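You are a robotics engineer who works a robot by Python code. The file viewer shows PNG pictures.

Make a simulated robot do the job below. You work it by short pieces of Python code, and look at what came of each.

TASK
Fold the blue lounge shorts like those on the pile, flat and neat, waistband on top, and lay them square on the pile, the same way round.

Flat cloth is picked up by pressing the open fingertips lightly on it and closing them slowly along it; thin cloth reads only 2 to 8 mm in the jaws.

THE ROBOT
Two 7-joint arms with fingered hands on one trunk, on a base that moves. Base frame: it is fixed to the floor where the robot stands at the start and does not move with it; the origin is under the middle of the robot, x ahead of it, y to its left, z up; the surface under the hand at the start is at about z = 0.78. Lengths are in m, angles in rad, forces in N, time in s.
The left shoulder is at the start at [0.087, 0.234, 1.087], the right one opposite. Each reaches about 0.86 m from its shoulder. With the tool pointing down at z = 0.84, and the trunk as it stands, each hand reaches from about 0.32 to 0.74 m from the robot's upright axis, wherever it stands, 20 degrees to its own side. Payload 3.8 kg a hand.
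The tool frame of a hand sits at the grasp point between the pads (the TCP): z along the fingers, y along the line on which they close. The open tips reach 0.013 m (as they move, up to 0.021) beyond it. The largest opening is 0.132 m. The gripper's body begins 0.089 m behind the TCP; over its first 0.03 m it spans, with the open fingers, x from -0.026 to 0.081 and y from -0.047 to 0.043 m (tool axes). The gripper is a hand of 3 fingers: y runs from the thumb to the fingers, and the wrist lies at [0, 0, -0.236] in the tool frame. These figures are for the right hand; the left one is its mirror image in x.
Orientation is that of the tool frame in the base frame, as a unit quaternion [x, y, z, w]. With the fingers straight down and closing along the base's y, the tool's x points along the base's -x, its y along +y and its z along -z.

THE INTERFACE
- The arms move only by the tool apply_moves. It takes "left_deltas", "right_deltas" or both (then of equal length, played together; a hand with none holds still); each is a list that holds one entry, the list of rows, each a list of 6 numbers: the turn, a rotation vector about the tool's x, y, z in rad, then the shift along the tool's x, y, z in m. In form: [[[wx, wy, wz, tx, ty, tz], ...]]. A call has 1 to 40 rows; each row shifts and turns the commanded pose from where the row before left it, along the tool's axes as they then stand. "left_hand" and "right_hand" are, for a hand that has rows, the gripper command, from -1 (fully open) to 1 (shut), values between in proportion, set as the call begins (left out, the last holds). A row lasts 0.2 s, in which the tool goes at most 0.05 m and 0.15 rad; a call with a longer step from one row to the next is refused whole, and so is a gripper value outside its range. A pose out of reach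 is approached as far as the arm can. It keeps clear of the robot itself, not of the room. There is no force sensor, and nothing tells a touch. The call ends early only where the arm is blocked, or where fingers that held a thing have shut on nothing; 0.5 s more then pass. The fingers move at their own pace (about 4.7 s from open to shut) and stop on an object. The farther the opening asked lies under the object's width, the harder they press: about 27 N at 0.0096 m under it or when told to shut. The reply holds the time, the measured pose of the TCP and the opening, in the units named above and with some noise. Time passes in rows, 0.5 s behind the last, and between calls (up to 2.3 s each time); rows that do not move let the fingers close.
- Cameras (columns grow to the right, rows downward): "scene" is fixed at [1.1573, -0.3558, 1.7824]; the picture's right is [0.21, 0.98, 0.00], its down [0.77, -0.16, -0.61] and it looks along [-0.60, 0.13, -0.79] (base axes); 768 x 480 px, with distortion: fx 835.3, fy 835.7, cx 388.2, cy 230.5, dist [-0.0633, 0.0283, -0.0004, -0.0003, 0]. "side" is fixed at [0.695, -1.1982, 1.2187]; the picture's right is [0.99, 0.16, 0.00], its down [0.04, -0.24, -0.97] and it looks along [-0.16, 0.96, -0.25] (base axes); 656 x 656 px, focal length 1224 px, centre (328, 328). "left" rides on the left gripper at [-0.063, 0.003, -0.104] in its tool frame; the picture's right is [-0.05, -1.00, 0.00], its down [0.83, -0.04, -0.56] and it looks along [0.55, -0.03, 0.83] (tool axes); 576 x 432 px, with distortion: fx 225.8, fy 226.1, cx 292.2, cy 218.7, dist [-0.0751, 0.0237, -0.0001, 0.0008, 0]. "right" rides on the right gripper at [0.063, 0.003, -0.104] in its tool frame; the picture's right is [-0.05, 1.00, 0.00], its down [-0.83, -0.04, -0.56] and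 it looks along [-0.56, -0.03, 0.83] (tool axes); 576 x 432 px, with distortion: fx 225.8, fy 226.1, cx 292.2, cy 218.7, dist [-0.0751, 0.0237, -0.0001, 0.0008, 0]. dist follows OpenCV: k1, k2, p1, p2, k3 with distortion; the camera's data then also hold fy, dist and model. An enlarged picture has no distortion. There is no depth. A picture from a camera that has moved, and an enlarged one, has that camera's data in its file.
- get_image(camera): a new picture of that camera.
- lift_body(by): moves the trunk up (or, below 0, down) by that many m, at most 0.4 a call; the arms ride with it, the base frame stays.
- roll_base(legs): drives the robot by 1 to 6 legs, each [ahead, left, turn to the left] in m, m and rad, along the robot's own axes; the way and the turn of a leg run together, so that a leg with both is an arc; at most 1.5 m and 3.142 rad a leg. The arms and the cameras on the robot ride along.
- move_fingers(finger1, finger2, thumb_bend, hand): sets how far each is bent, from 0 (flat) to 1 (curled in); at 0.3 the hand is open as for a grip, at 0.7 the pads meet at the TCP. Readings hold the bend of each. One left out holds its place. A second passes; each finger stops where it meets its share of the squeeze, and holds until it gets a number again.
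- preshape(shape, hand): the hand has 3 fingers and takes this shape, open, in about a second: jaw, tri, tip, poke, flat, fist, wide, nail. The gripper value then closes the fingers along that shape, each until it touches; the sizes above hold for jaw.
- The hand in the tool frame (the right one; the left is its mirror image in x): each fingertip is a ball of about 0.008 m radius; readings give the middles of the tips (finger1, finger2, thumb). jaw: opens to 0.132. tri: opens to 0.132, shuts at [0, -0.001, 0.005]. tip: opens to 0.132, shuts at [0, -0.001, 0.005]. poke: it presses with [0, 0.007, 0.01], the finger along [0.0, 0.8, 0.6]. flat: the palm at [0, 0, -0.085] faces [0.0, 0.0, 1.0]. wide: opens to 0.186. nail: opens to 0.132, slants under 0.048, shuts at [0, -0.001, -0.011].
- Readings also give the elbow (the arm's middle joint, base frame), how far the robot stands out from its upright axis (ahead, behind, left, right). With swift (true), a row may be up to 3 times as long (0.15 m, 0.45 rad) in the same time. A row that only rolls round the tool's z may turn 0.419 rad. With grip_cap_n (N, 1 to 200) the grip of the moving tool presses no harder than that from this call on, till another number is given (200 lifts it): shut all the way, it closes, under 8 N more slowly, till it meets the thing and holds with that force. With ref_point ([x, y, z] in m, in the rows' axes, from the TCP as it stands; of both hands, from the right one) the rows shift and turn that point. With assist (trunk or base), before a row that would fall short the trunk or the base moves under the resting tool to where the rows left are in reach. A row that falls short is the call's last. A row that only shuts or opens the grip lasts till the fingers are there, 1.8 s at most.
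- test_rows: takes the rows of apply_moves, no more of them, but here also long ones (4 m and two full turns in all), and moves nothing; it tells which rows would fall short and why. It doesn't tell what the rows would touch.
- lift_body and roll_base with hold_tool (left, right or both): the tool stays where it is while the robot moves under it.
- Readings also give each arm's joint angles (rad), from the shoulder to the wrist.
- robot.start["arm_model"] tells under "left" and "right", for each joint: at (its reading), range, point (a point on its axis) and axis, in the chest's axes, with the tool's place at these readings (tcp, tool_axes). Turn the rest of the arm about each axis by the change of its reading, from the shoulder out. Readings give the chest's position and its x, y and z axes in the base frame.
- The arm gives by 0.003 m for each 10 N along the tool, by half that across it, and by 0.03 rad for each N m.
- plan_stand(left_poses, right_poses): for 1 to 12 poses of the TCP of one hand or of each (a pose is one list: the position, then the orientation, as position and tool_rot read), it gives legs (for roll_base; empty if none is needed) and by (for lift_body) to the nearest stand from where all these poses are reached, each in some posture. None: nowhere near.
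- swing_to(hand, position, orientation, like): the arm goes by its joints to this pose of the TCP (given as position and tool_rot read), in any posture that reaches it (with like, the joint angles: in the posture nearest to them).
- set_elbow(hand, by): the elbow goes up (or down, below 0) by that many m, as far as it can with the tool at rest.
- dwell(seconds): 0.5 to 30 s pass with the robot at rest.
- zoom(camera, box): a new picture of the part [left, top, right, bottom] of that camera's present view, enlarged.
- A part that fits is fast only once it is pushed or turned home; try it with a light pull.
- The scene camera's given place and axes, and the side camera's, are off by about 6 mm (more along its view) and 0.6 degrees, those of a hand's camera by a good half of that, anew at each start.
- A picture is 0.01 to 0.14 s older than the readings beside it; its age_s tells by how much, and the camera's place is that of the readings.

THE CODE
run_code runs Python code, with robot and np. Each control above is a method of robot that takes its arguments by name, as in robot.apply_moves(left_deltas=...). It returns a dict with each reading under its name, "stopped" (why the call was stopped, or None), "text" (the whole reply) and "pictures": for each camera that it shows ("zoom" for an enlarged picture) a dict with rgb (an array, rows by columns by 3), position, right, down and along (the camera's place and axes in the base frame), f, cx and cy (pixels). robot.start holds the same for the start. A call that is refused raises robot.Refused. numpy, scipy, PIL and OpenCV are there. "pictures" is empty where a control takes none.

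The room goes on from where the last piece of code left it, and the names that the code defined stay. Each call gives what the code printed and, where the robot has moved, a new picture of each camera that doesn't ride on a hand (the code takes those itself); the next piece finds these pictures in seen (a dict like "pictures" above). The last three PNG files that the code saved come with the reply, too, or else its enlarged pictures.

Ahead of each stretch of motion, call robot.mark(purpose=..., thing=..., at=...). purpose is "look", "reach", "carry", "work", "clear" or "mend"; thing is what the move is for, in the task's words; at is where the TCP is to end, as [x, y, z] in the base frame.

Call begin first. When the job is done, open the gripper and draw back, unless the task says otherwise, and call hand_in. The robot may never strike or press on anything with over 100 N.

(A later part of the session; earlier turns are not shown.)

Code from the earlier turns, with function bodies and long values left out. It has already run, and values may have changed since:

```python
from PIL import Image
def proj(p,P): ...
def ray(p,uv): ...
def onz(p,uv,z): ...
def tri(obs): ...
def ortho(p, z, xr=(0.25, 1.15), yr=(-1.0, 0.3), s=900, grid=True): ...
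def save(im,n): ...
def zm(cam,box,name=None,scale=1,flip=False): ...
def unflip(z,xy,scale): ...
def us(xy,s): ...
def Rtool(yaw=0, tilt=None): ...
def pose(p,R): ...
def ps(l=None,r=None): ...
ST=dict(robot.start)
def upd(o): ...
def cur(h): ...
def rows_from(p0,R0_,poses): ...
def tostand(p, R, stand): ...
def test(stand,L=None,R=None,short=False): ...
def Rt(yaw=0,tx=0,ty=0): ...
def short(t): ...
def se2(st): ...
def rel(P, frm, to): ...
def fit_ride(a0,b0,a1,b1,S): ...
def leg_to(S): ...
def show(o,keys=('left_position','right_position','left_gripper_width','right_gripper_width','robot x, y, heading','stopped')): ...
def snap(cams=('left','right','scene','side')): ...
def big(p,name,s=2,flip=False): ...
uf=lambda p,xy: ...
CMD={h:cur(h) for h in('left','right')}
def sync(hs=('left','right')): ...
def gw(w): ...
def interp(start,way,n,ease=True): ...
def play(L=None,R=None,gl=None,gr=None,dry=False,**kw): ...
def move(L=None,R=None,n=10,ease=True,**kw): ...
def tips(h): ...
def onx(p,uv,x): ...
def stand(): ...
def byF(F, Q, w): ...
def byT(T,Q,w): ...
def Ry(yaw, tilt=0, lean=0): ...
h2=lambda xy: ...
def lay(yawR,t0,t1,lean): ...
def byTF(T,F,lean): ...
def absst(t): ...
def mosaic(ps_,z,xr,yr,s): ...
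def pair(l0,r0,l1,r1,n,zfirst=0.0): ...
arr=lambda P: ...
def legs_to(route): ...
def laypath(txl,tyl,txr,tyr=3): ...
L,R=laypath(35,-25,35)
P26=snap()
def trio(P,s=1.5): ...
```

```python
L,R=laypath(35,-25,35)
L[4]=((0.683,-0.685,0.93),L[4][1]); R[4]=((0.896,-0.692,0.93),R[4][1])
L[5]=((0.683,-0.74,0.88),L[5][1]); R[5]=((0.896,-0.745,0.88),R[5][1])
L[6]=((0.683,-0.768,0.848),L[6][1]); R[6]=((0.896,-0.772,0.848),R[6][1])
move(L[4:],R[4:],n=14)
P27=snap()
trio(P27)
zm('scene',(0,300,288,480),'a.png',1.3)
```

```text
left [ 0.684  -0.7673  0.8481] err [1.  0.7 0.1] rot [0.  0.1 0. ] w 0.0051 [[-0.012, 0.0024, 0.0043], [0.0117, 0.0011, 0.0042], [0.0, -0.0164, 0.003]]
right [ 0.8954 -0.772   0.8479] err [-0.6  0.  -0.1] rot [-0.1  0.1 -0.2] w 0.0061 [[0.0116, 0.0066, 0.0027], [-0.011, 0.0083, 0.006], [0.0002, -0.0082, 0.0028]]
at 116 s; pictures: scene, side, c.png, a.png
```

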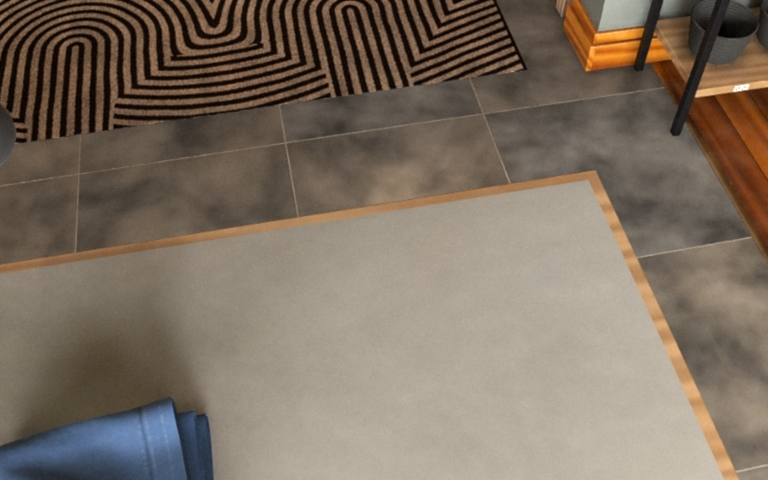

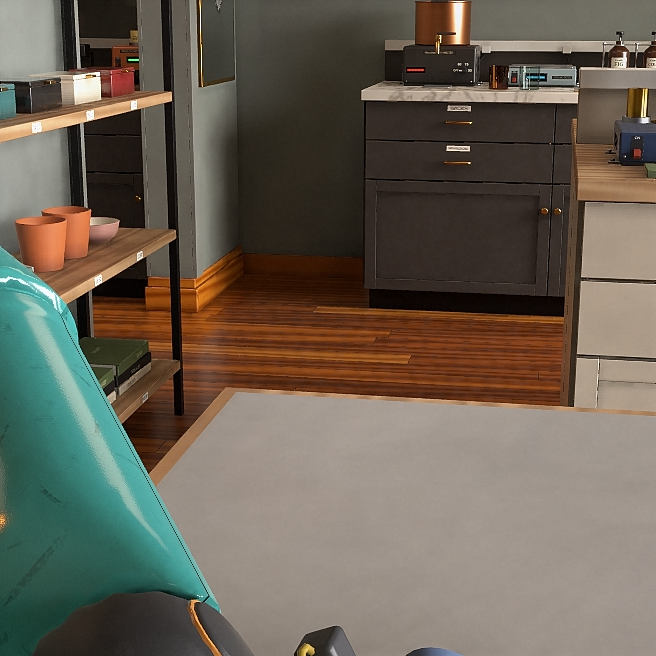

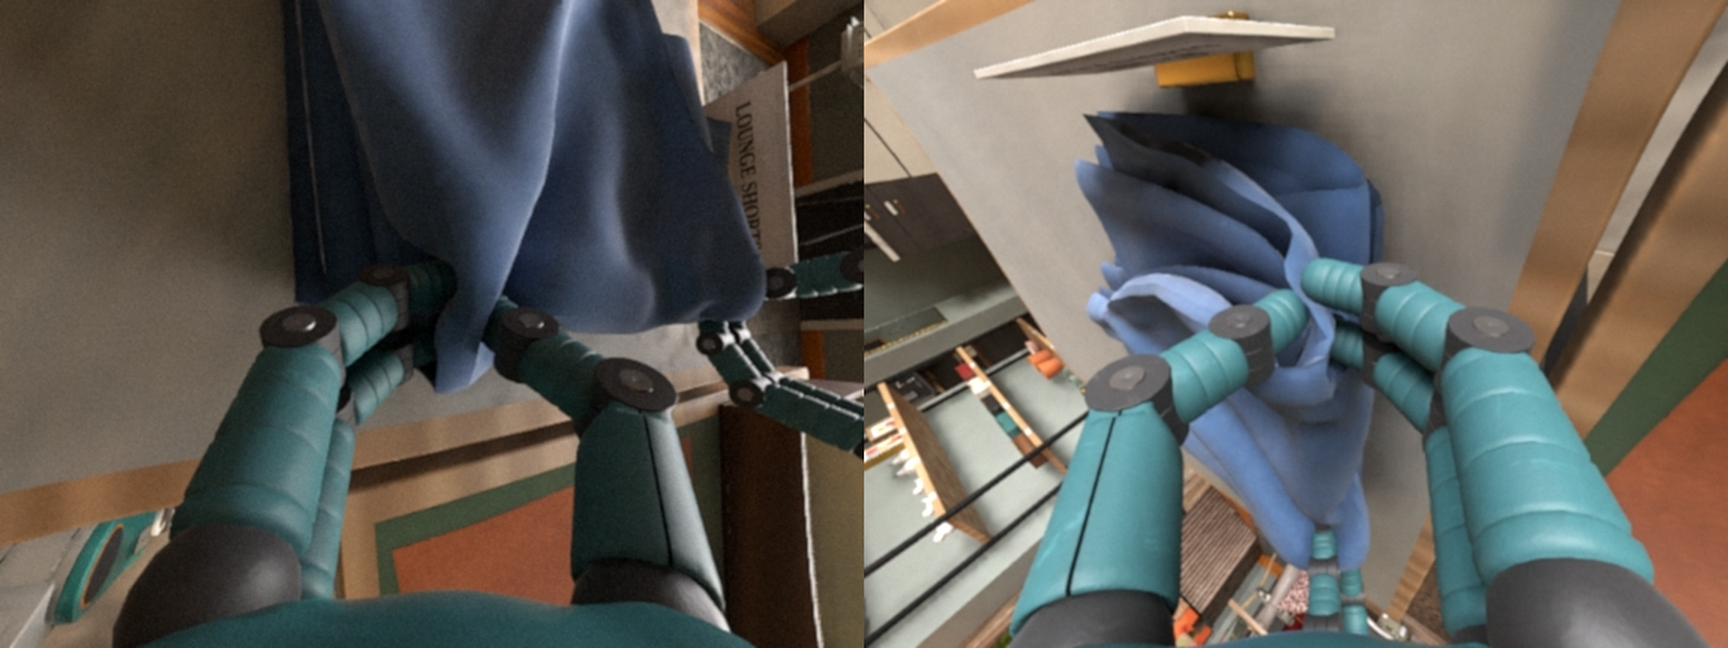

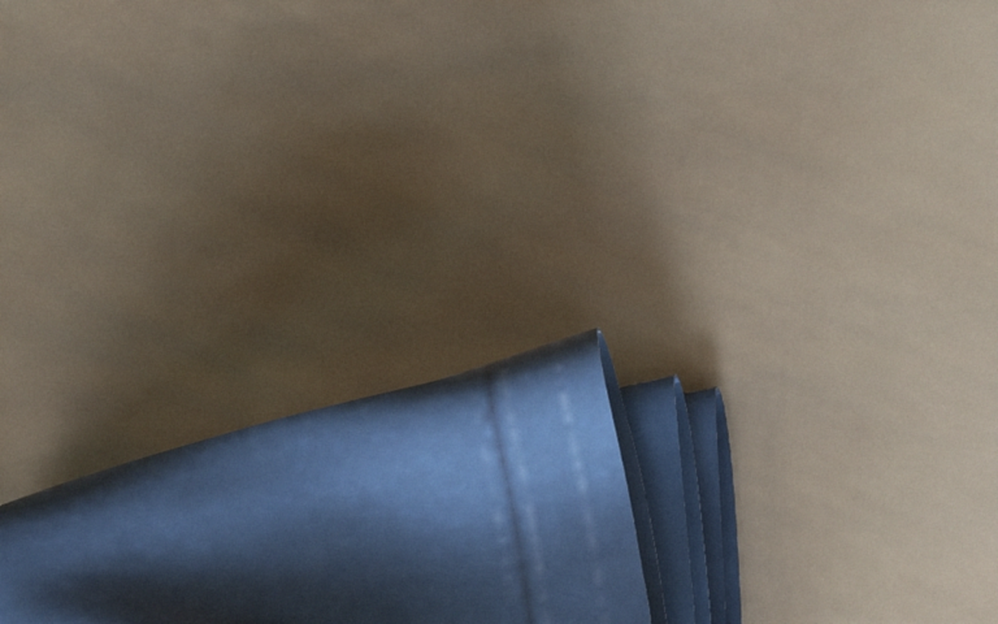

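```python
S=P27['scene']
for z in (0.81,0.82,0.83,0.84): print(z,'ours',onz(S,(173,396),z),onz(S,(187,479),z),onz(S,(0,446),z),'pile',onz(S,(195,409),z),onz(S,(208,412),z))
big(P27['left'],'a.png',2.2); big(P27['right'],'b.png',2.2)
zm('right',(120,50,360,230),'c.png',1.7)
```

```text
0.81 ours [ 0.6267 -0.5255  0.81  ] [ 0.7414 -0.5154  0.81  ] [ 0.6526 -0.7421  0.81  ] pile [ 0.6507 -0.499   0.81  ] [ 0.6582 -0.4831  0.81  ]
0.82 ours [ 0.6322 -0.5237  0.82  ] [ 0.7457 -0.5137  0.82  ] [ 0.6578 -0.7381  0.82  ] pile [ 0.6559 -0.4975  0.82  ] [ 0.6634 -0.4818  0.82  ]
0.83 ours [ 0.6376 -0.522   0.83  ] [ 0.7499 -0.5121  0.83  ] [ 0.663  -0.7341  0.83  ] pile [ 0.6611 -0.4961  0.83  ] [ 0.6685 -0.4805  0.83  ]
0.84 ours [ 0.6431 -0.5202  0.84  ] [ 0.7542 -0.5105  0.84  ] [ 0.6682 -0.7302  0.84  ] pile [ 0.6663 -0.4946  0.84  ] [ 0.6736 -0.4792  0.84  ]
at 116 s; pictures: a.png, b.png, c.png
```

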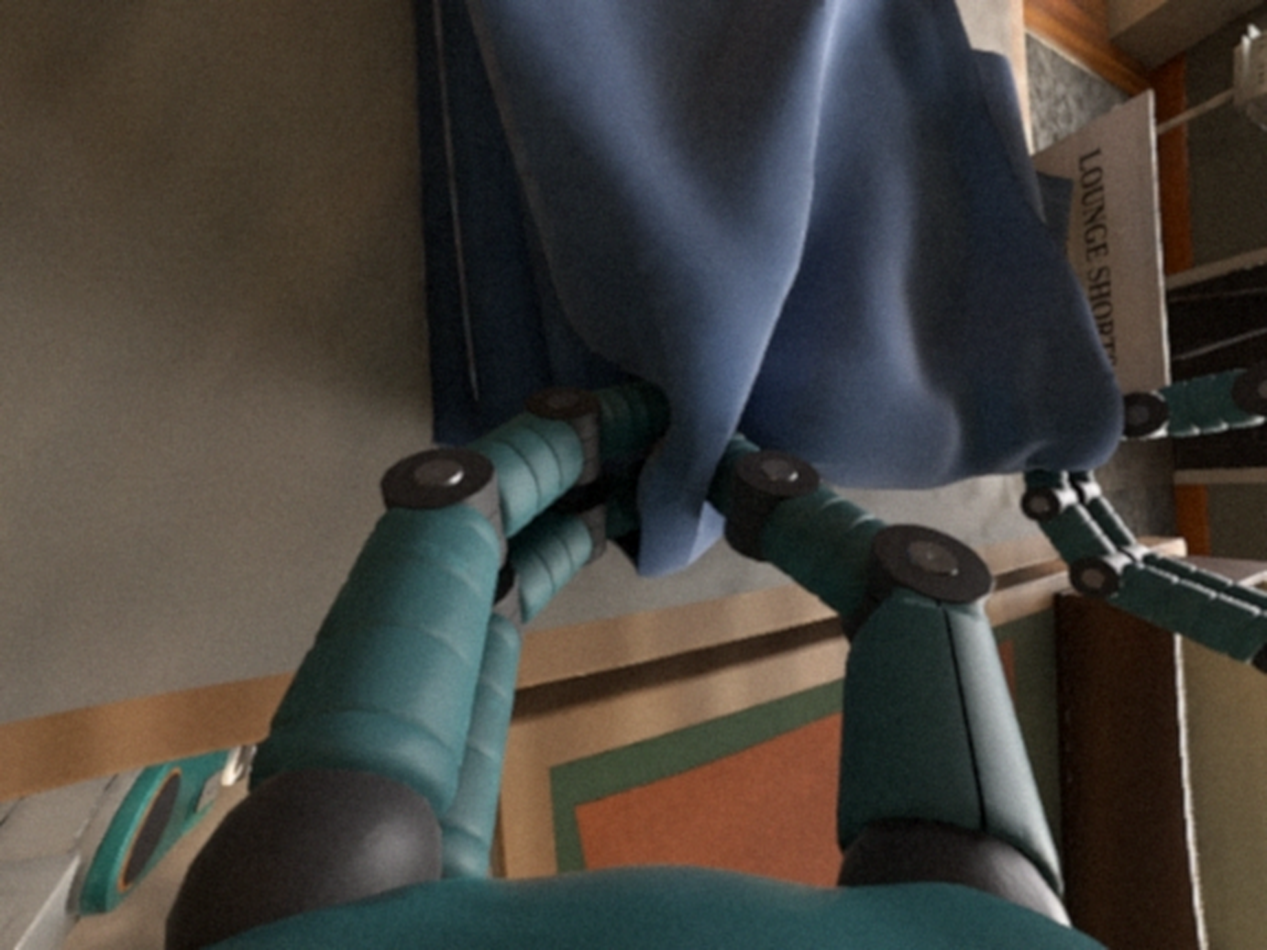

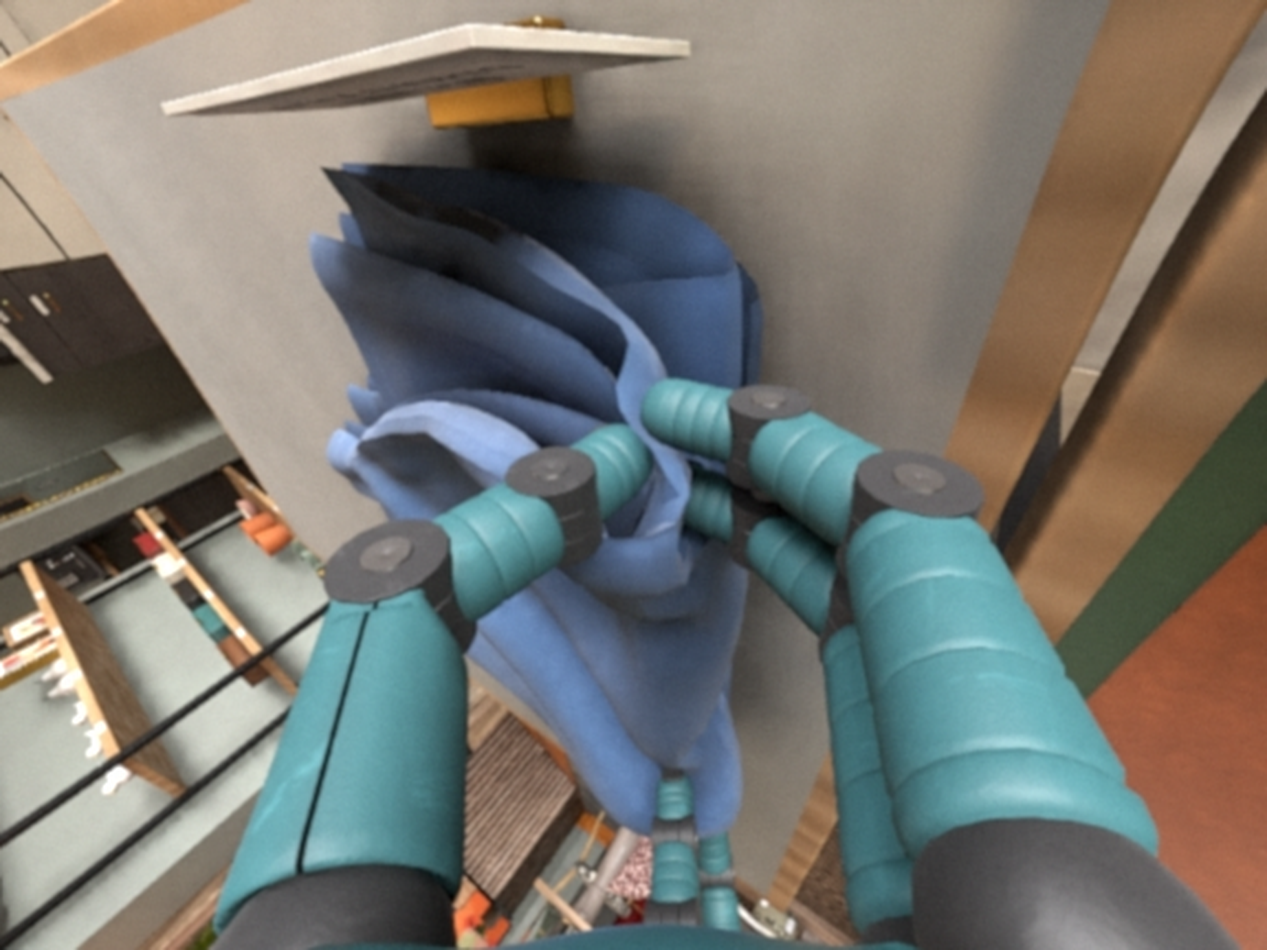

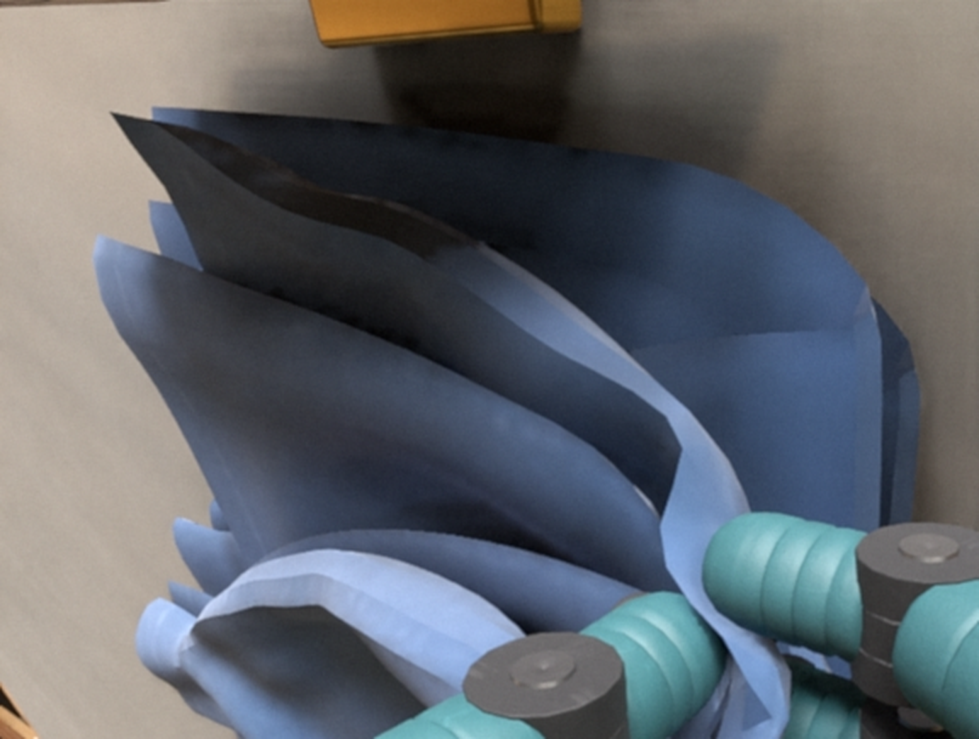

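```python
QL=CMD['left'][1]; QR=CMD['right'][1]
robot.mark(purpose='carry',thing='blue lounge shorts onto the pile',at=[0.683,-0.766,0.836])
move([((0.682,-0.766,0.836),QL)],[((0.896,-0.771,0.834),QR)],n=3)
robot.mark(purpose='clear',thing='blue lounge shorts',at=[0.60,-0.77,0.90])
move([((0.680,-0.766,0.844),QL)],[((0.896,-0.772,0.846),QR)],n=7,ease=False,gl=gw(0.045),gr=gw(0.045))
P28=snap(('left','right'))
trio(P28)
```

```text
left [ 0.683  -0.7671  0.8385] err [ 1.  -1.1  2.5] rot [ 0.  -0.2 -0.1] w 0.0051 [[-0.012, 0.0024, 0.0043], [0.0123, -0.0005, 0.0037], [0.0, -0.0164, 0.003]]
right [ 0.8956 -0.7715  0.834 ] err [-0.4 -0.5  0. ] rot [-0.1  0.1 -0.2] w 0.0061 [[0.0116, 0.0066, 0.0027], [-0.011, 0.0083, 0.006], [0.0002, -0.0082, 0.0028]]
left [ 0.6805 -0.7669  0.8442] err [ 0.5 -0.9  0.2] rot [-0.1  0.2  0. ] w 0.0473 [[-0.0124, 0.03, 0.0051], [0.0118, 0.036, 0.0057], [0.0001, -0.0327, 0.0041]]
right [ 0.8957 -0.7728  0.8461] err [-0.3 -0.8  0.1] rot [-0.2  0.1 -0.3] w 0.0452 [[0.0114, 0.0301, 0.0046], [-0.0121, 0.0309, 0.005], [0.0008, -0.0322, 0.0039]]
at 119 s; pictures: scene, side, c.png
```

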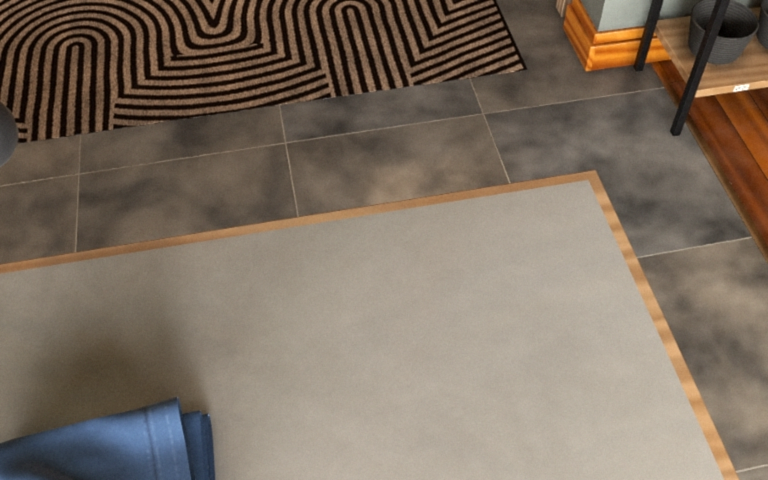

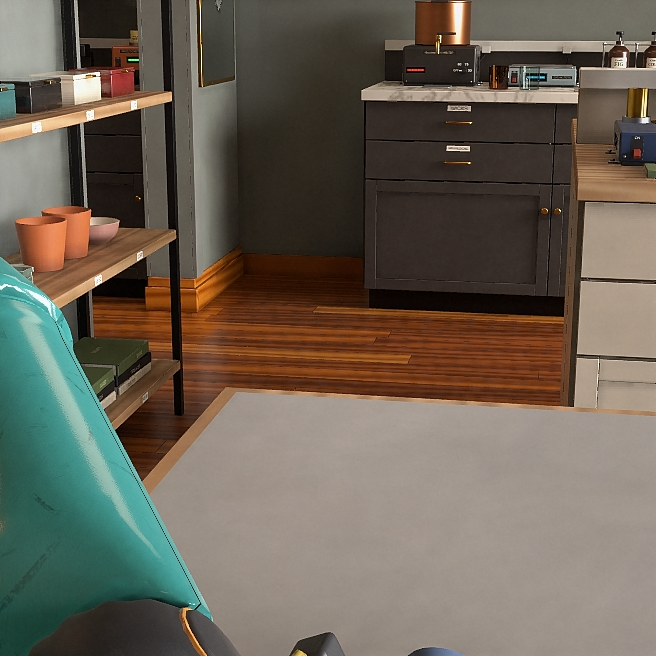

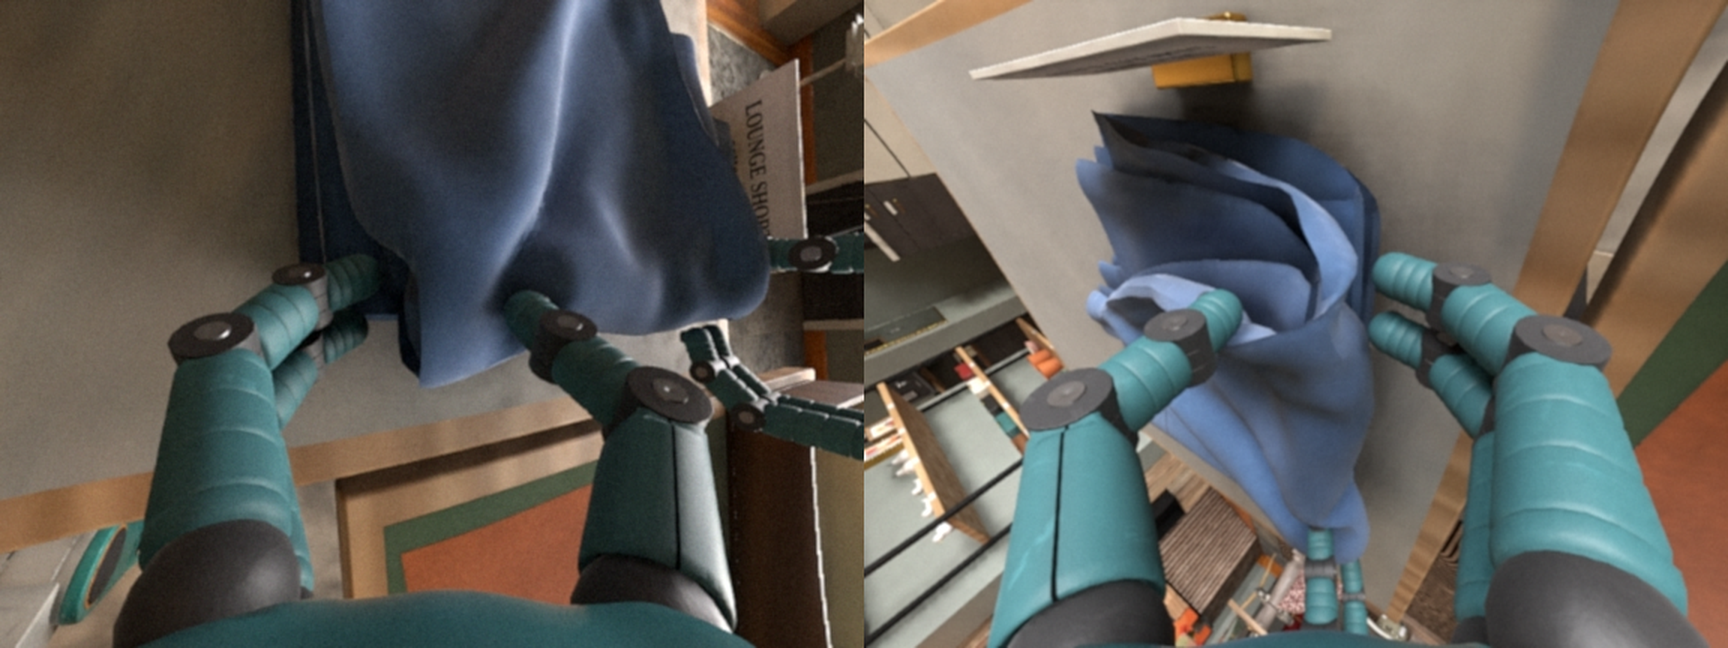

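```python
print(tips('left'),tips('right'))
zm('right',(130,90,370,270),'a.png',1.7)
zm('left',(200,120,440,300),'b.png',1.7)
zm('left',(400,100,576,260),'c.png',1.5)
```

```text
[[ 0.6536 -0.7501  0.8355]
 [ 0.6515 -0.7689  0.8193]
 [ 0.7119 -0.7688  0.854 ]] [[ 0.9062 -0.7948  0.8246]
 [ 0.8827 -0.7954  0.825 ]
 [ 0.897  -0.7441  0.8612]]
at 119 s; pictures: a.png, b.png, c.png
```

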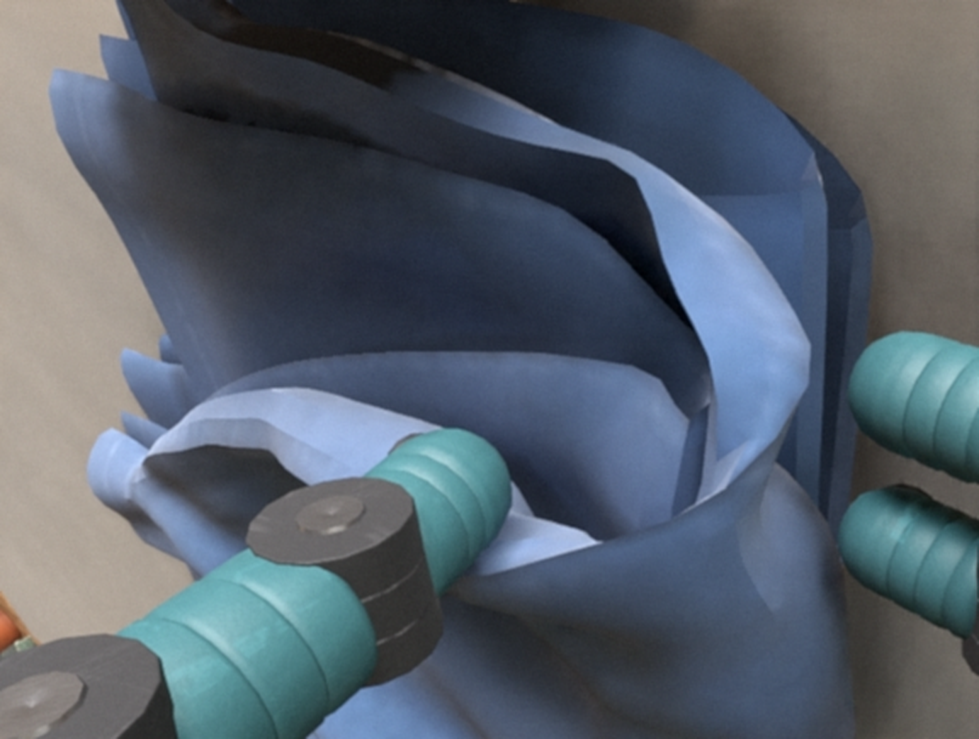

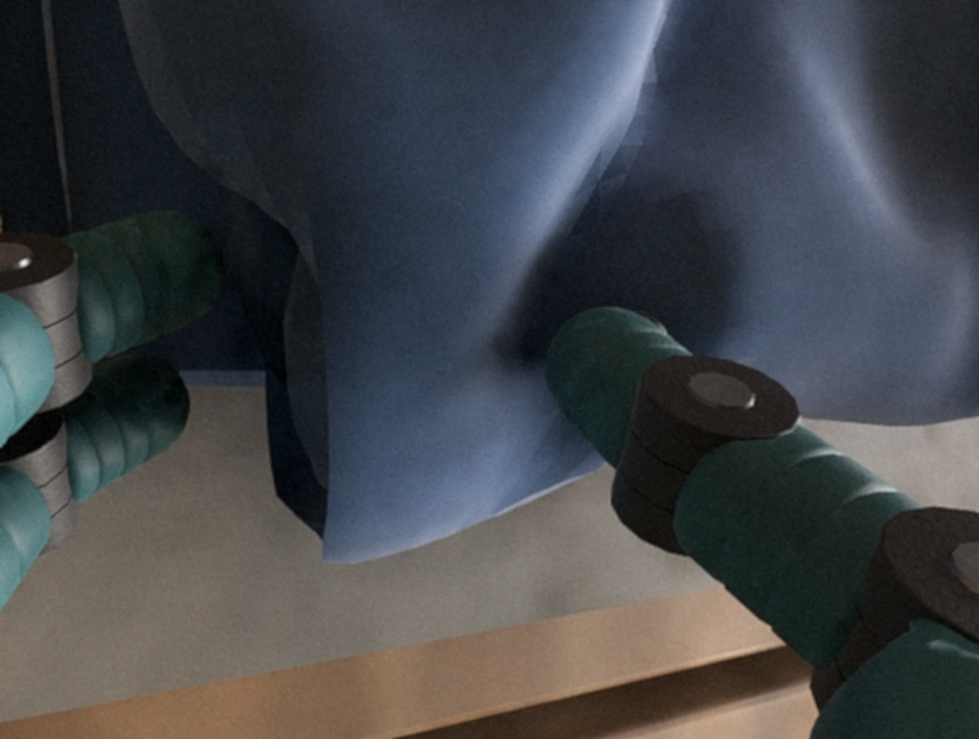

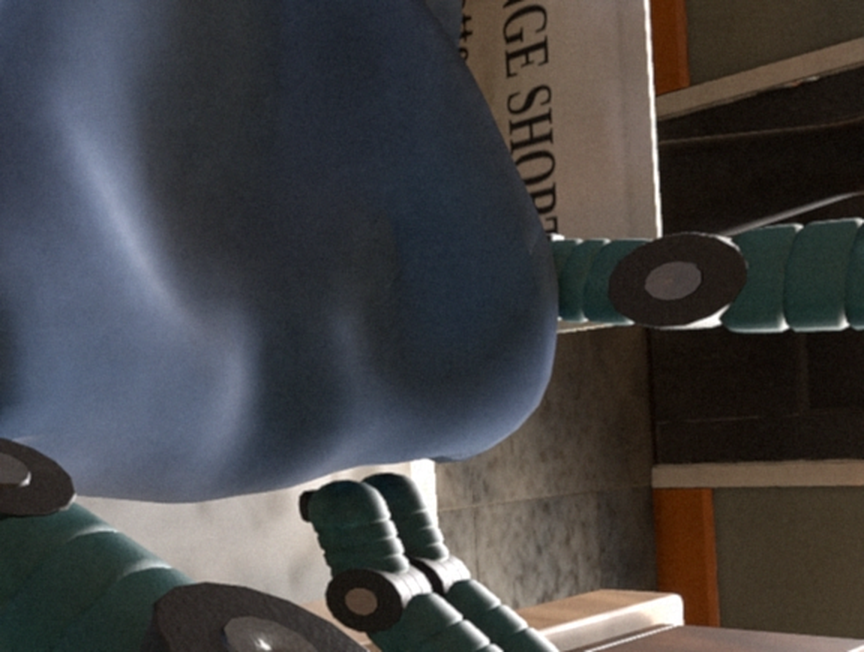

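```python
Lw=[((0.645,-0.768,0.843),QL),((0.62,-0.768,0.86),QL),((0.63,-0.765,0.93),Rt(90,35,-12)),((0.66,-0.76,0.99),Rt(90,35,0))]
Rw=[((0.900,-0.778,0.875),QR),((0.905,-0.785,0.92),QR),((0.91,-0.78,0.99),QR)]
if move(Lw,Rw,n=12,dry=True):
    robot.mark(purpose='clear',thing='blue lounge shorts',at=[0.66,-0.76,0.99])
    move(Lw,Rw,n=12)
P29=snap()
big(P29['left'],'a.png',2.2); big(P29['right'],'b.png',2.2)
zm('scene',(0,300,288,480),'c.png',1.3)
```

```text
every row is in reach
left [ 0.6611 -0.7599  0.9899] err [ 1.1  0.1 -0.1] rot [-0.1  0.1  0.1] w 0.0449 [[-0.0124, 0.03, 0.0051], [0.0122, 0.0299, 0.0052], [0.0001, -0.0327, 0.0041]]
right [ 0.9094 -0.7794  0.9902] err [-0.6  0.6  0.2] rot [ 0.2  0.3 -0.1] w 0.0452 [[0.0114, 0.0301, 0.0046], [-0.0121, 0.0309, 0.005], [0.0008, -0.0322, 0.0039]]
at 122 s; pictures: scene, side, a.png, b.png, c.png
```

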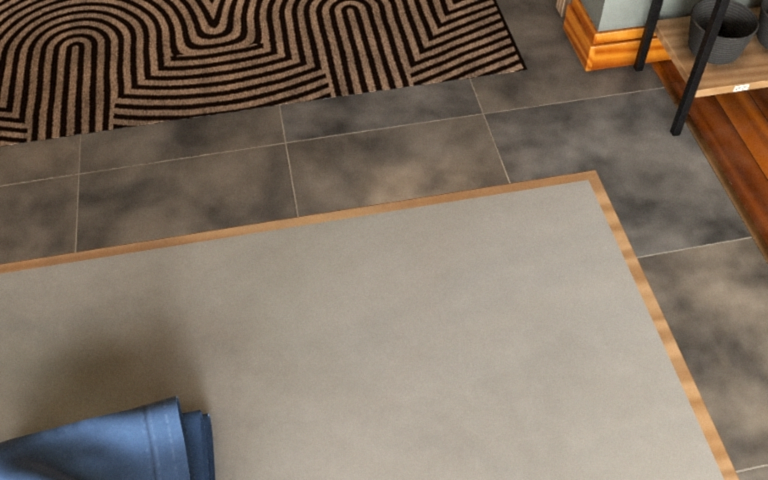

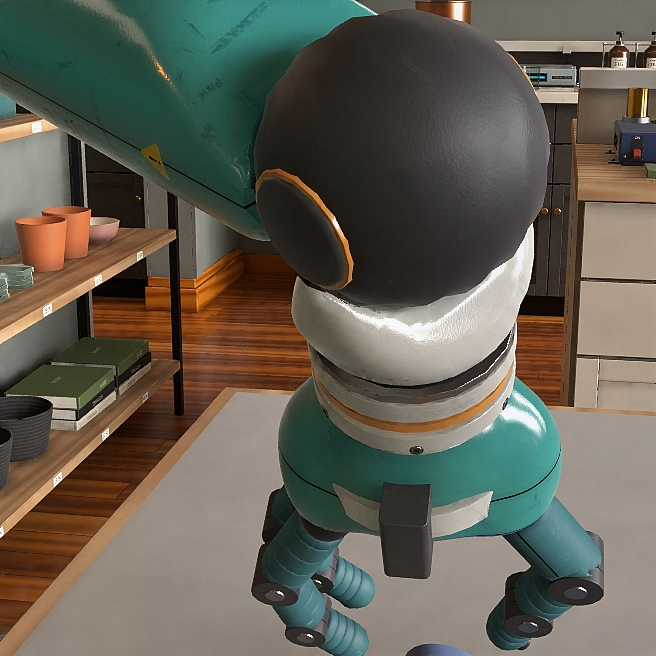

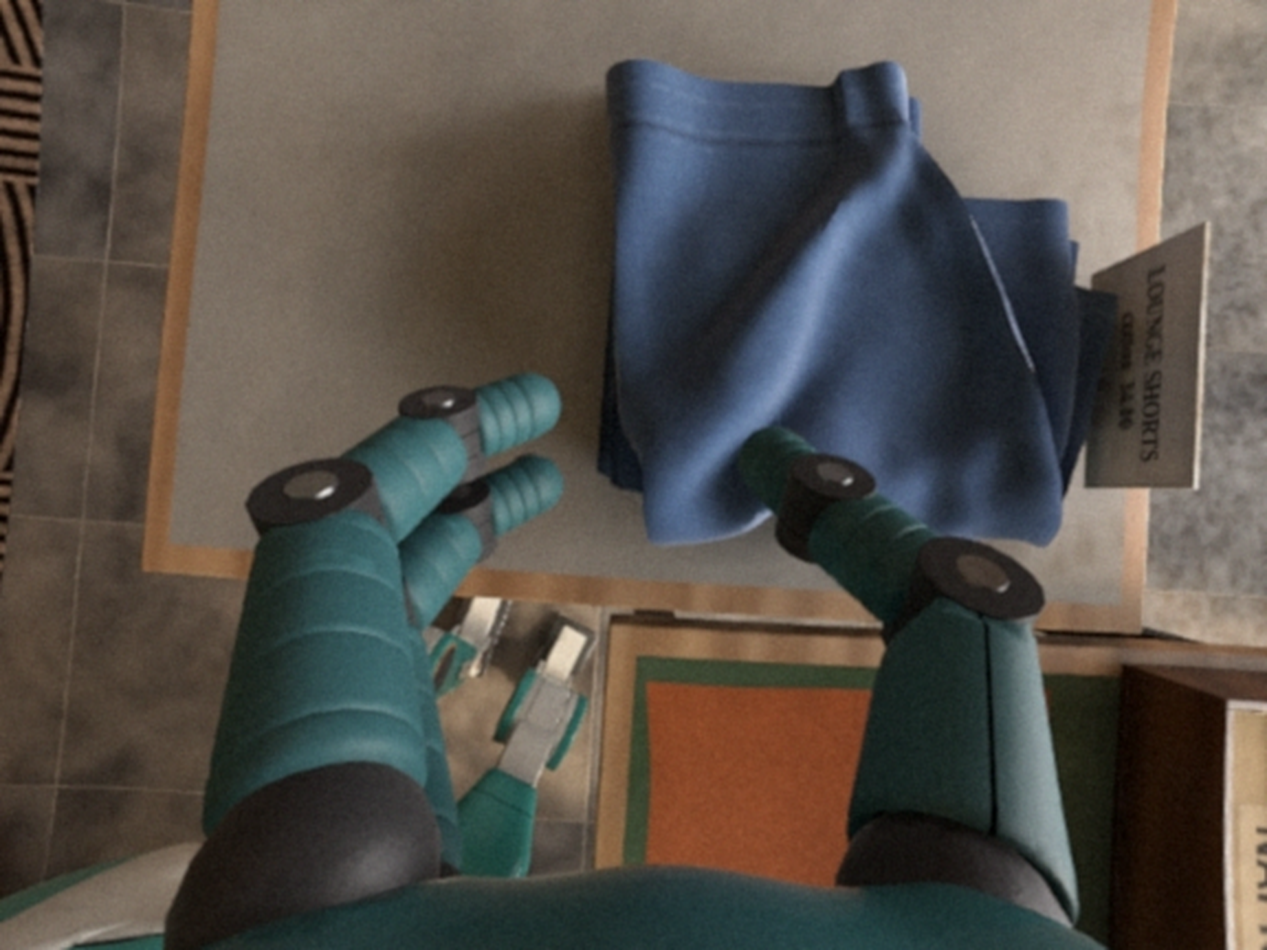

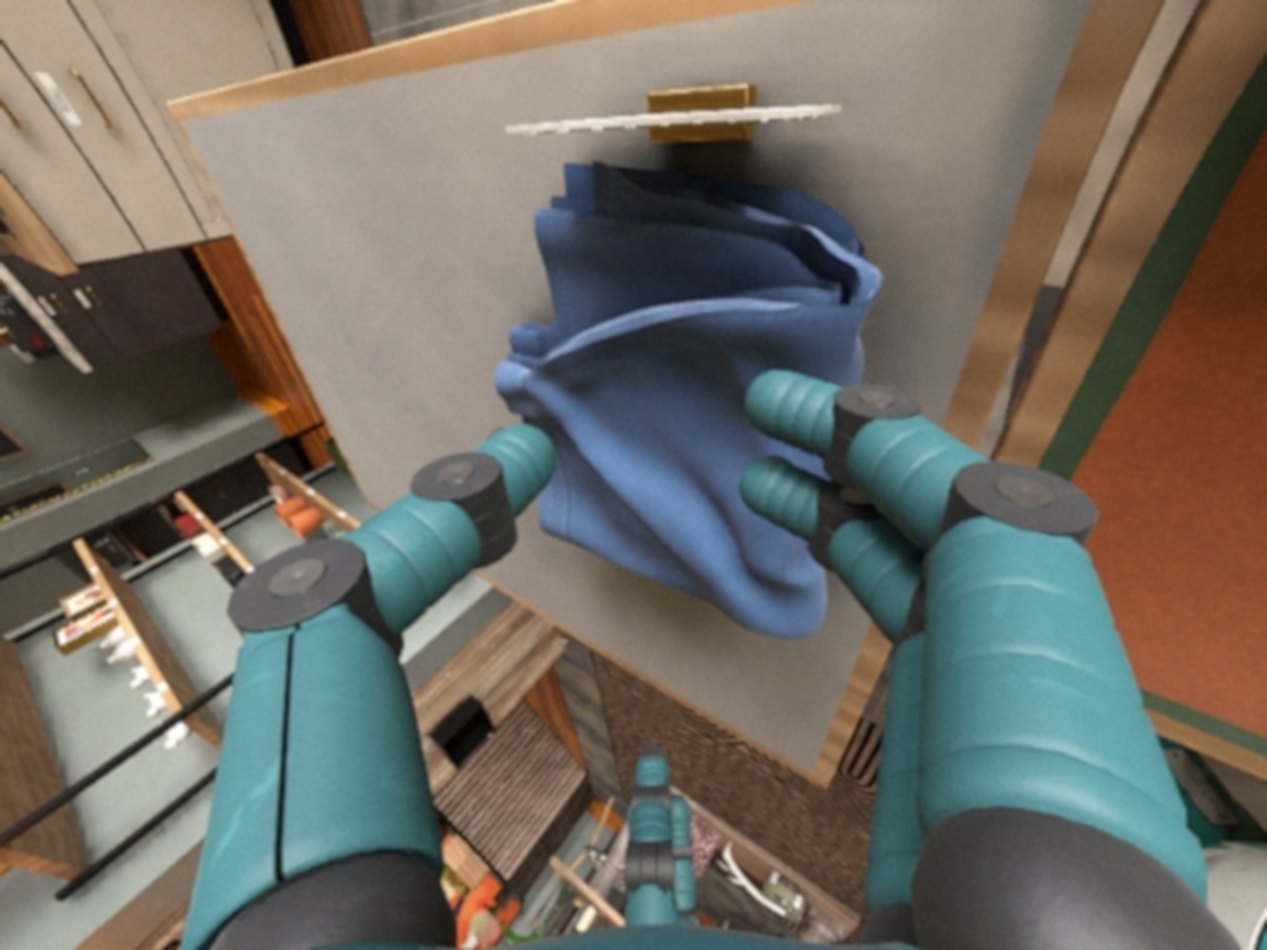

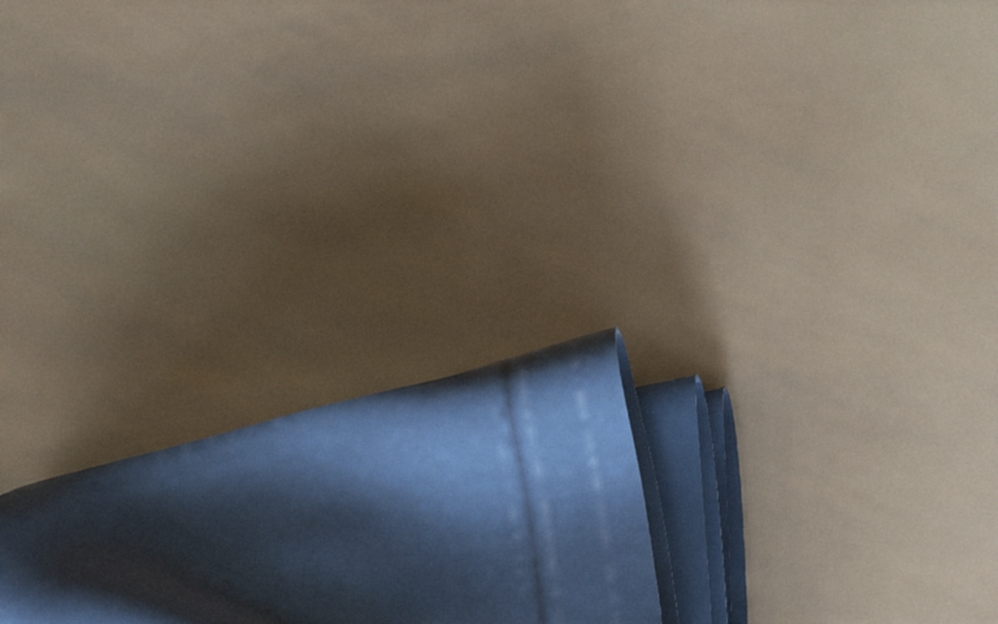

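```python
ZL=zm('left',(255,10,525,260),'a.png',2.0)
ZR=zm('right',(205,60,425,300),'b.png',2.0)
ZL2=zm('left',(355,15,445,95),'c.png',1.6)
print(ZL['rgb'].shape,ZR['rgb'].shape,ZL2['rgb'].shape)
```

```text
(435, 576, 3) (435, 576, 3) (435, 576, 3)
at 122 s; pictures: a.png, b.png, c.png
```

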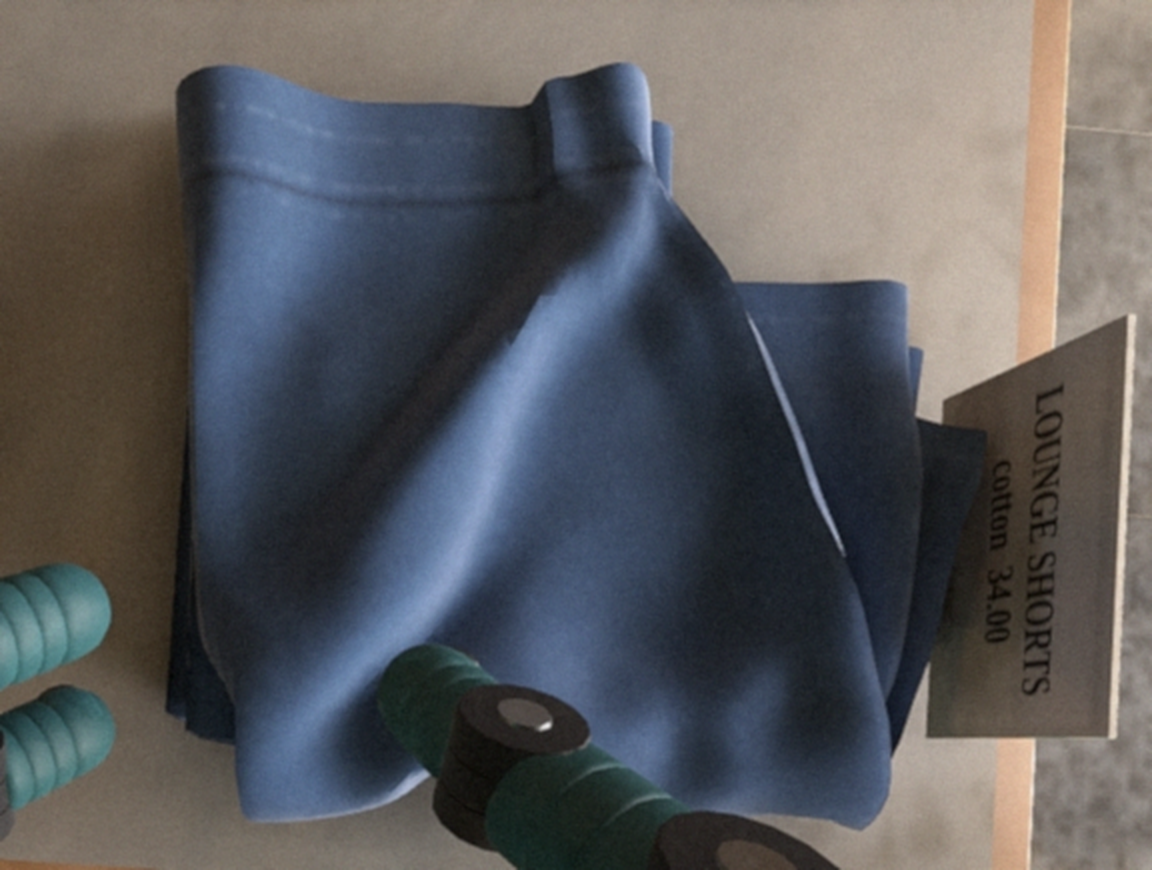

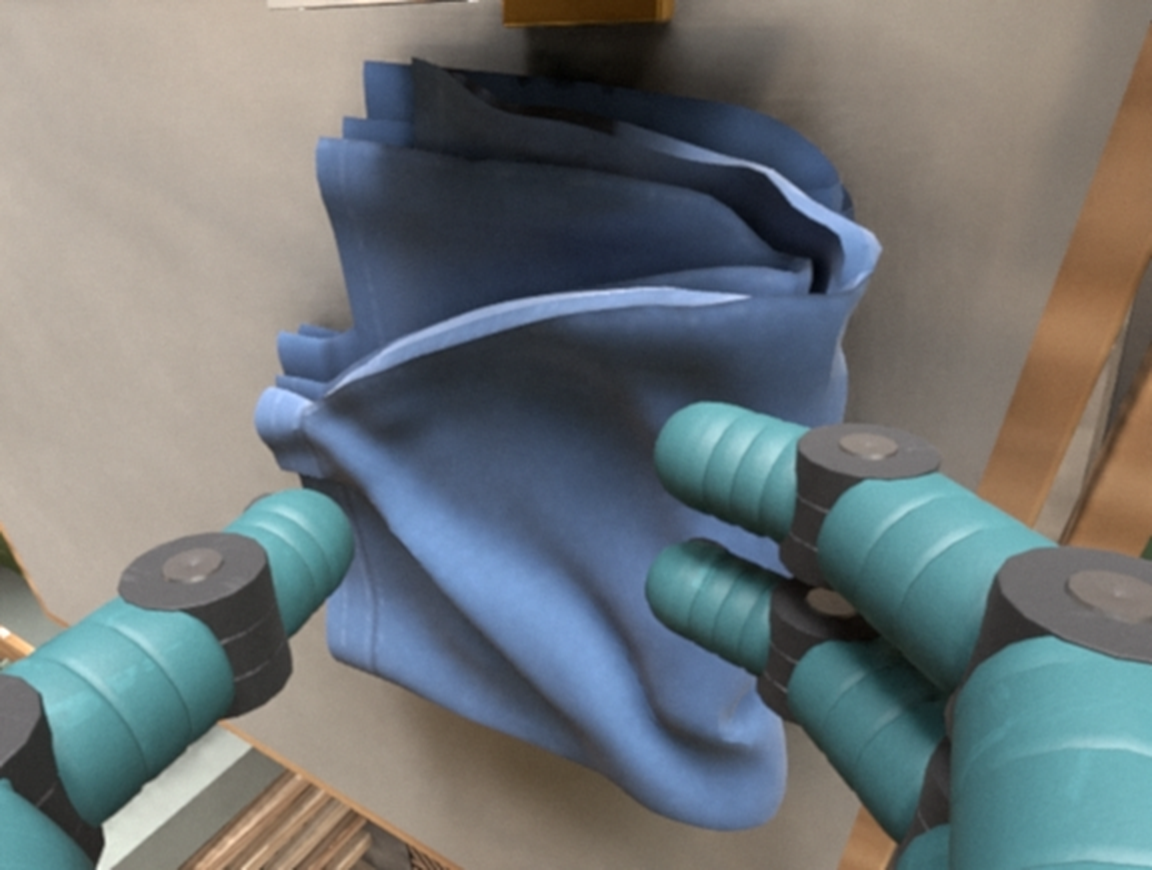

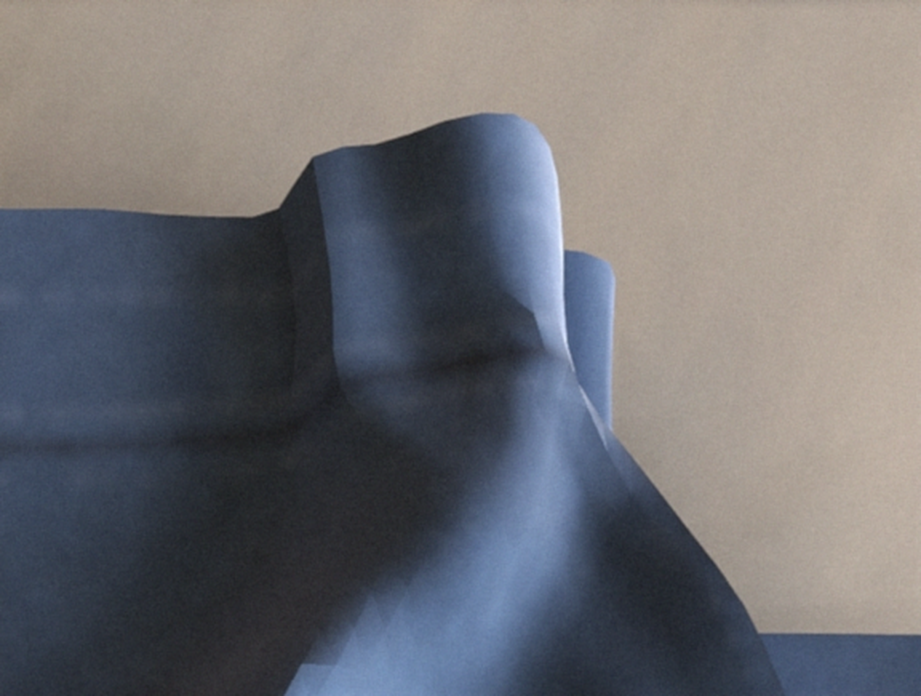

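```python
def T2(a,b,A=None,B=None,s=2.0):
    X,r=tri([(A or ZL,(a[0]/s,a[1]/s)),(B or ZR,(b[0]/s,b[1]/s))]); return X.round(4),np.round(r[0]*1000,1)
for n,a,b in [('Lw hem',(905,283),(319,141)),('U hem',(987,430),(414,59)),('pile upper hem',(922,349),(345,118)),('fold R apex',(862,828),(880,248)),
 ('U waist top',(628,63),(257,415)),('U waist corner',(648,100),(272,388)),('waist2',(670,124),(280,335)),('waist2b',(670,124),(278,378)),('near waist',(182,80),(330,655)),('near fold',(246,820),(735,829)),('band end',(845,555),(748,297)),('pleat',(548,82),(280,467)),('wb seam end',(648,162),(305,418))]:
    print(n,T2(a,b))
S=P29['scene']
print(tri([(S,(178,397)),(ZL,(182/2,80/2))]))
im=ortho(ZL,0.83,(0.58,1.02),(-0.86,-0.44),2200); save(im,'a.png')
im=ortho(ZR,0.83,(0.58,1.02),(-0.86,-0.44),2200); save(im,'b.png')
```

```text
Lw hem (array([ 0.9359, -0.5676,  0.8122]), np.float64(2.0))
U hem (array([ 0.9632, -0.6312,  0.8212]), np.float64(1.7))
pile upper hem (array([ 0.9441, -0.5927,  0.8153]), np.float64(1.7))
fold R apex (array([ 0.9148, -0.793 ,  0.8232]), np.float64(1.5))
U waist top (array([ 0.8069, -0.5   ,  0.8296]), np.float64(2.4))
U waist corner (array([ 0.8201, -0.5064,  0.8207]), np.float64(2.7))
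waist2 (array([ 0.8411, -0.4982,  0.801 ]), np.float64(2.8))
waist2b (array([ 0.8283, -0.5169,  0.8229]), np.float64(2.3))
near waist (array([ 0.6353, -0.5108,  0.8268]), np.float64(1.5))
near fold (array([ 0.6717, -0.7923,  0.8446]), np.float64(3.5))
band end (array([ 0.8948, -0.7213,  0.8234]), np.float64(36.2))
pleat (array([ 0.7767, -0.5077,  0.8285]), np.float64(1.7))
wb seam end (array([ 0.8146, -0.5408,  0.8316]), np.float64(2.9))
(array([ 0.637 , -0.5155,  0.8282]), [0.0021692551761050036, 0.002169255176104877])
at 122 s; pictures: a.png, b.png
```

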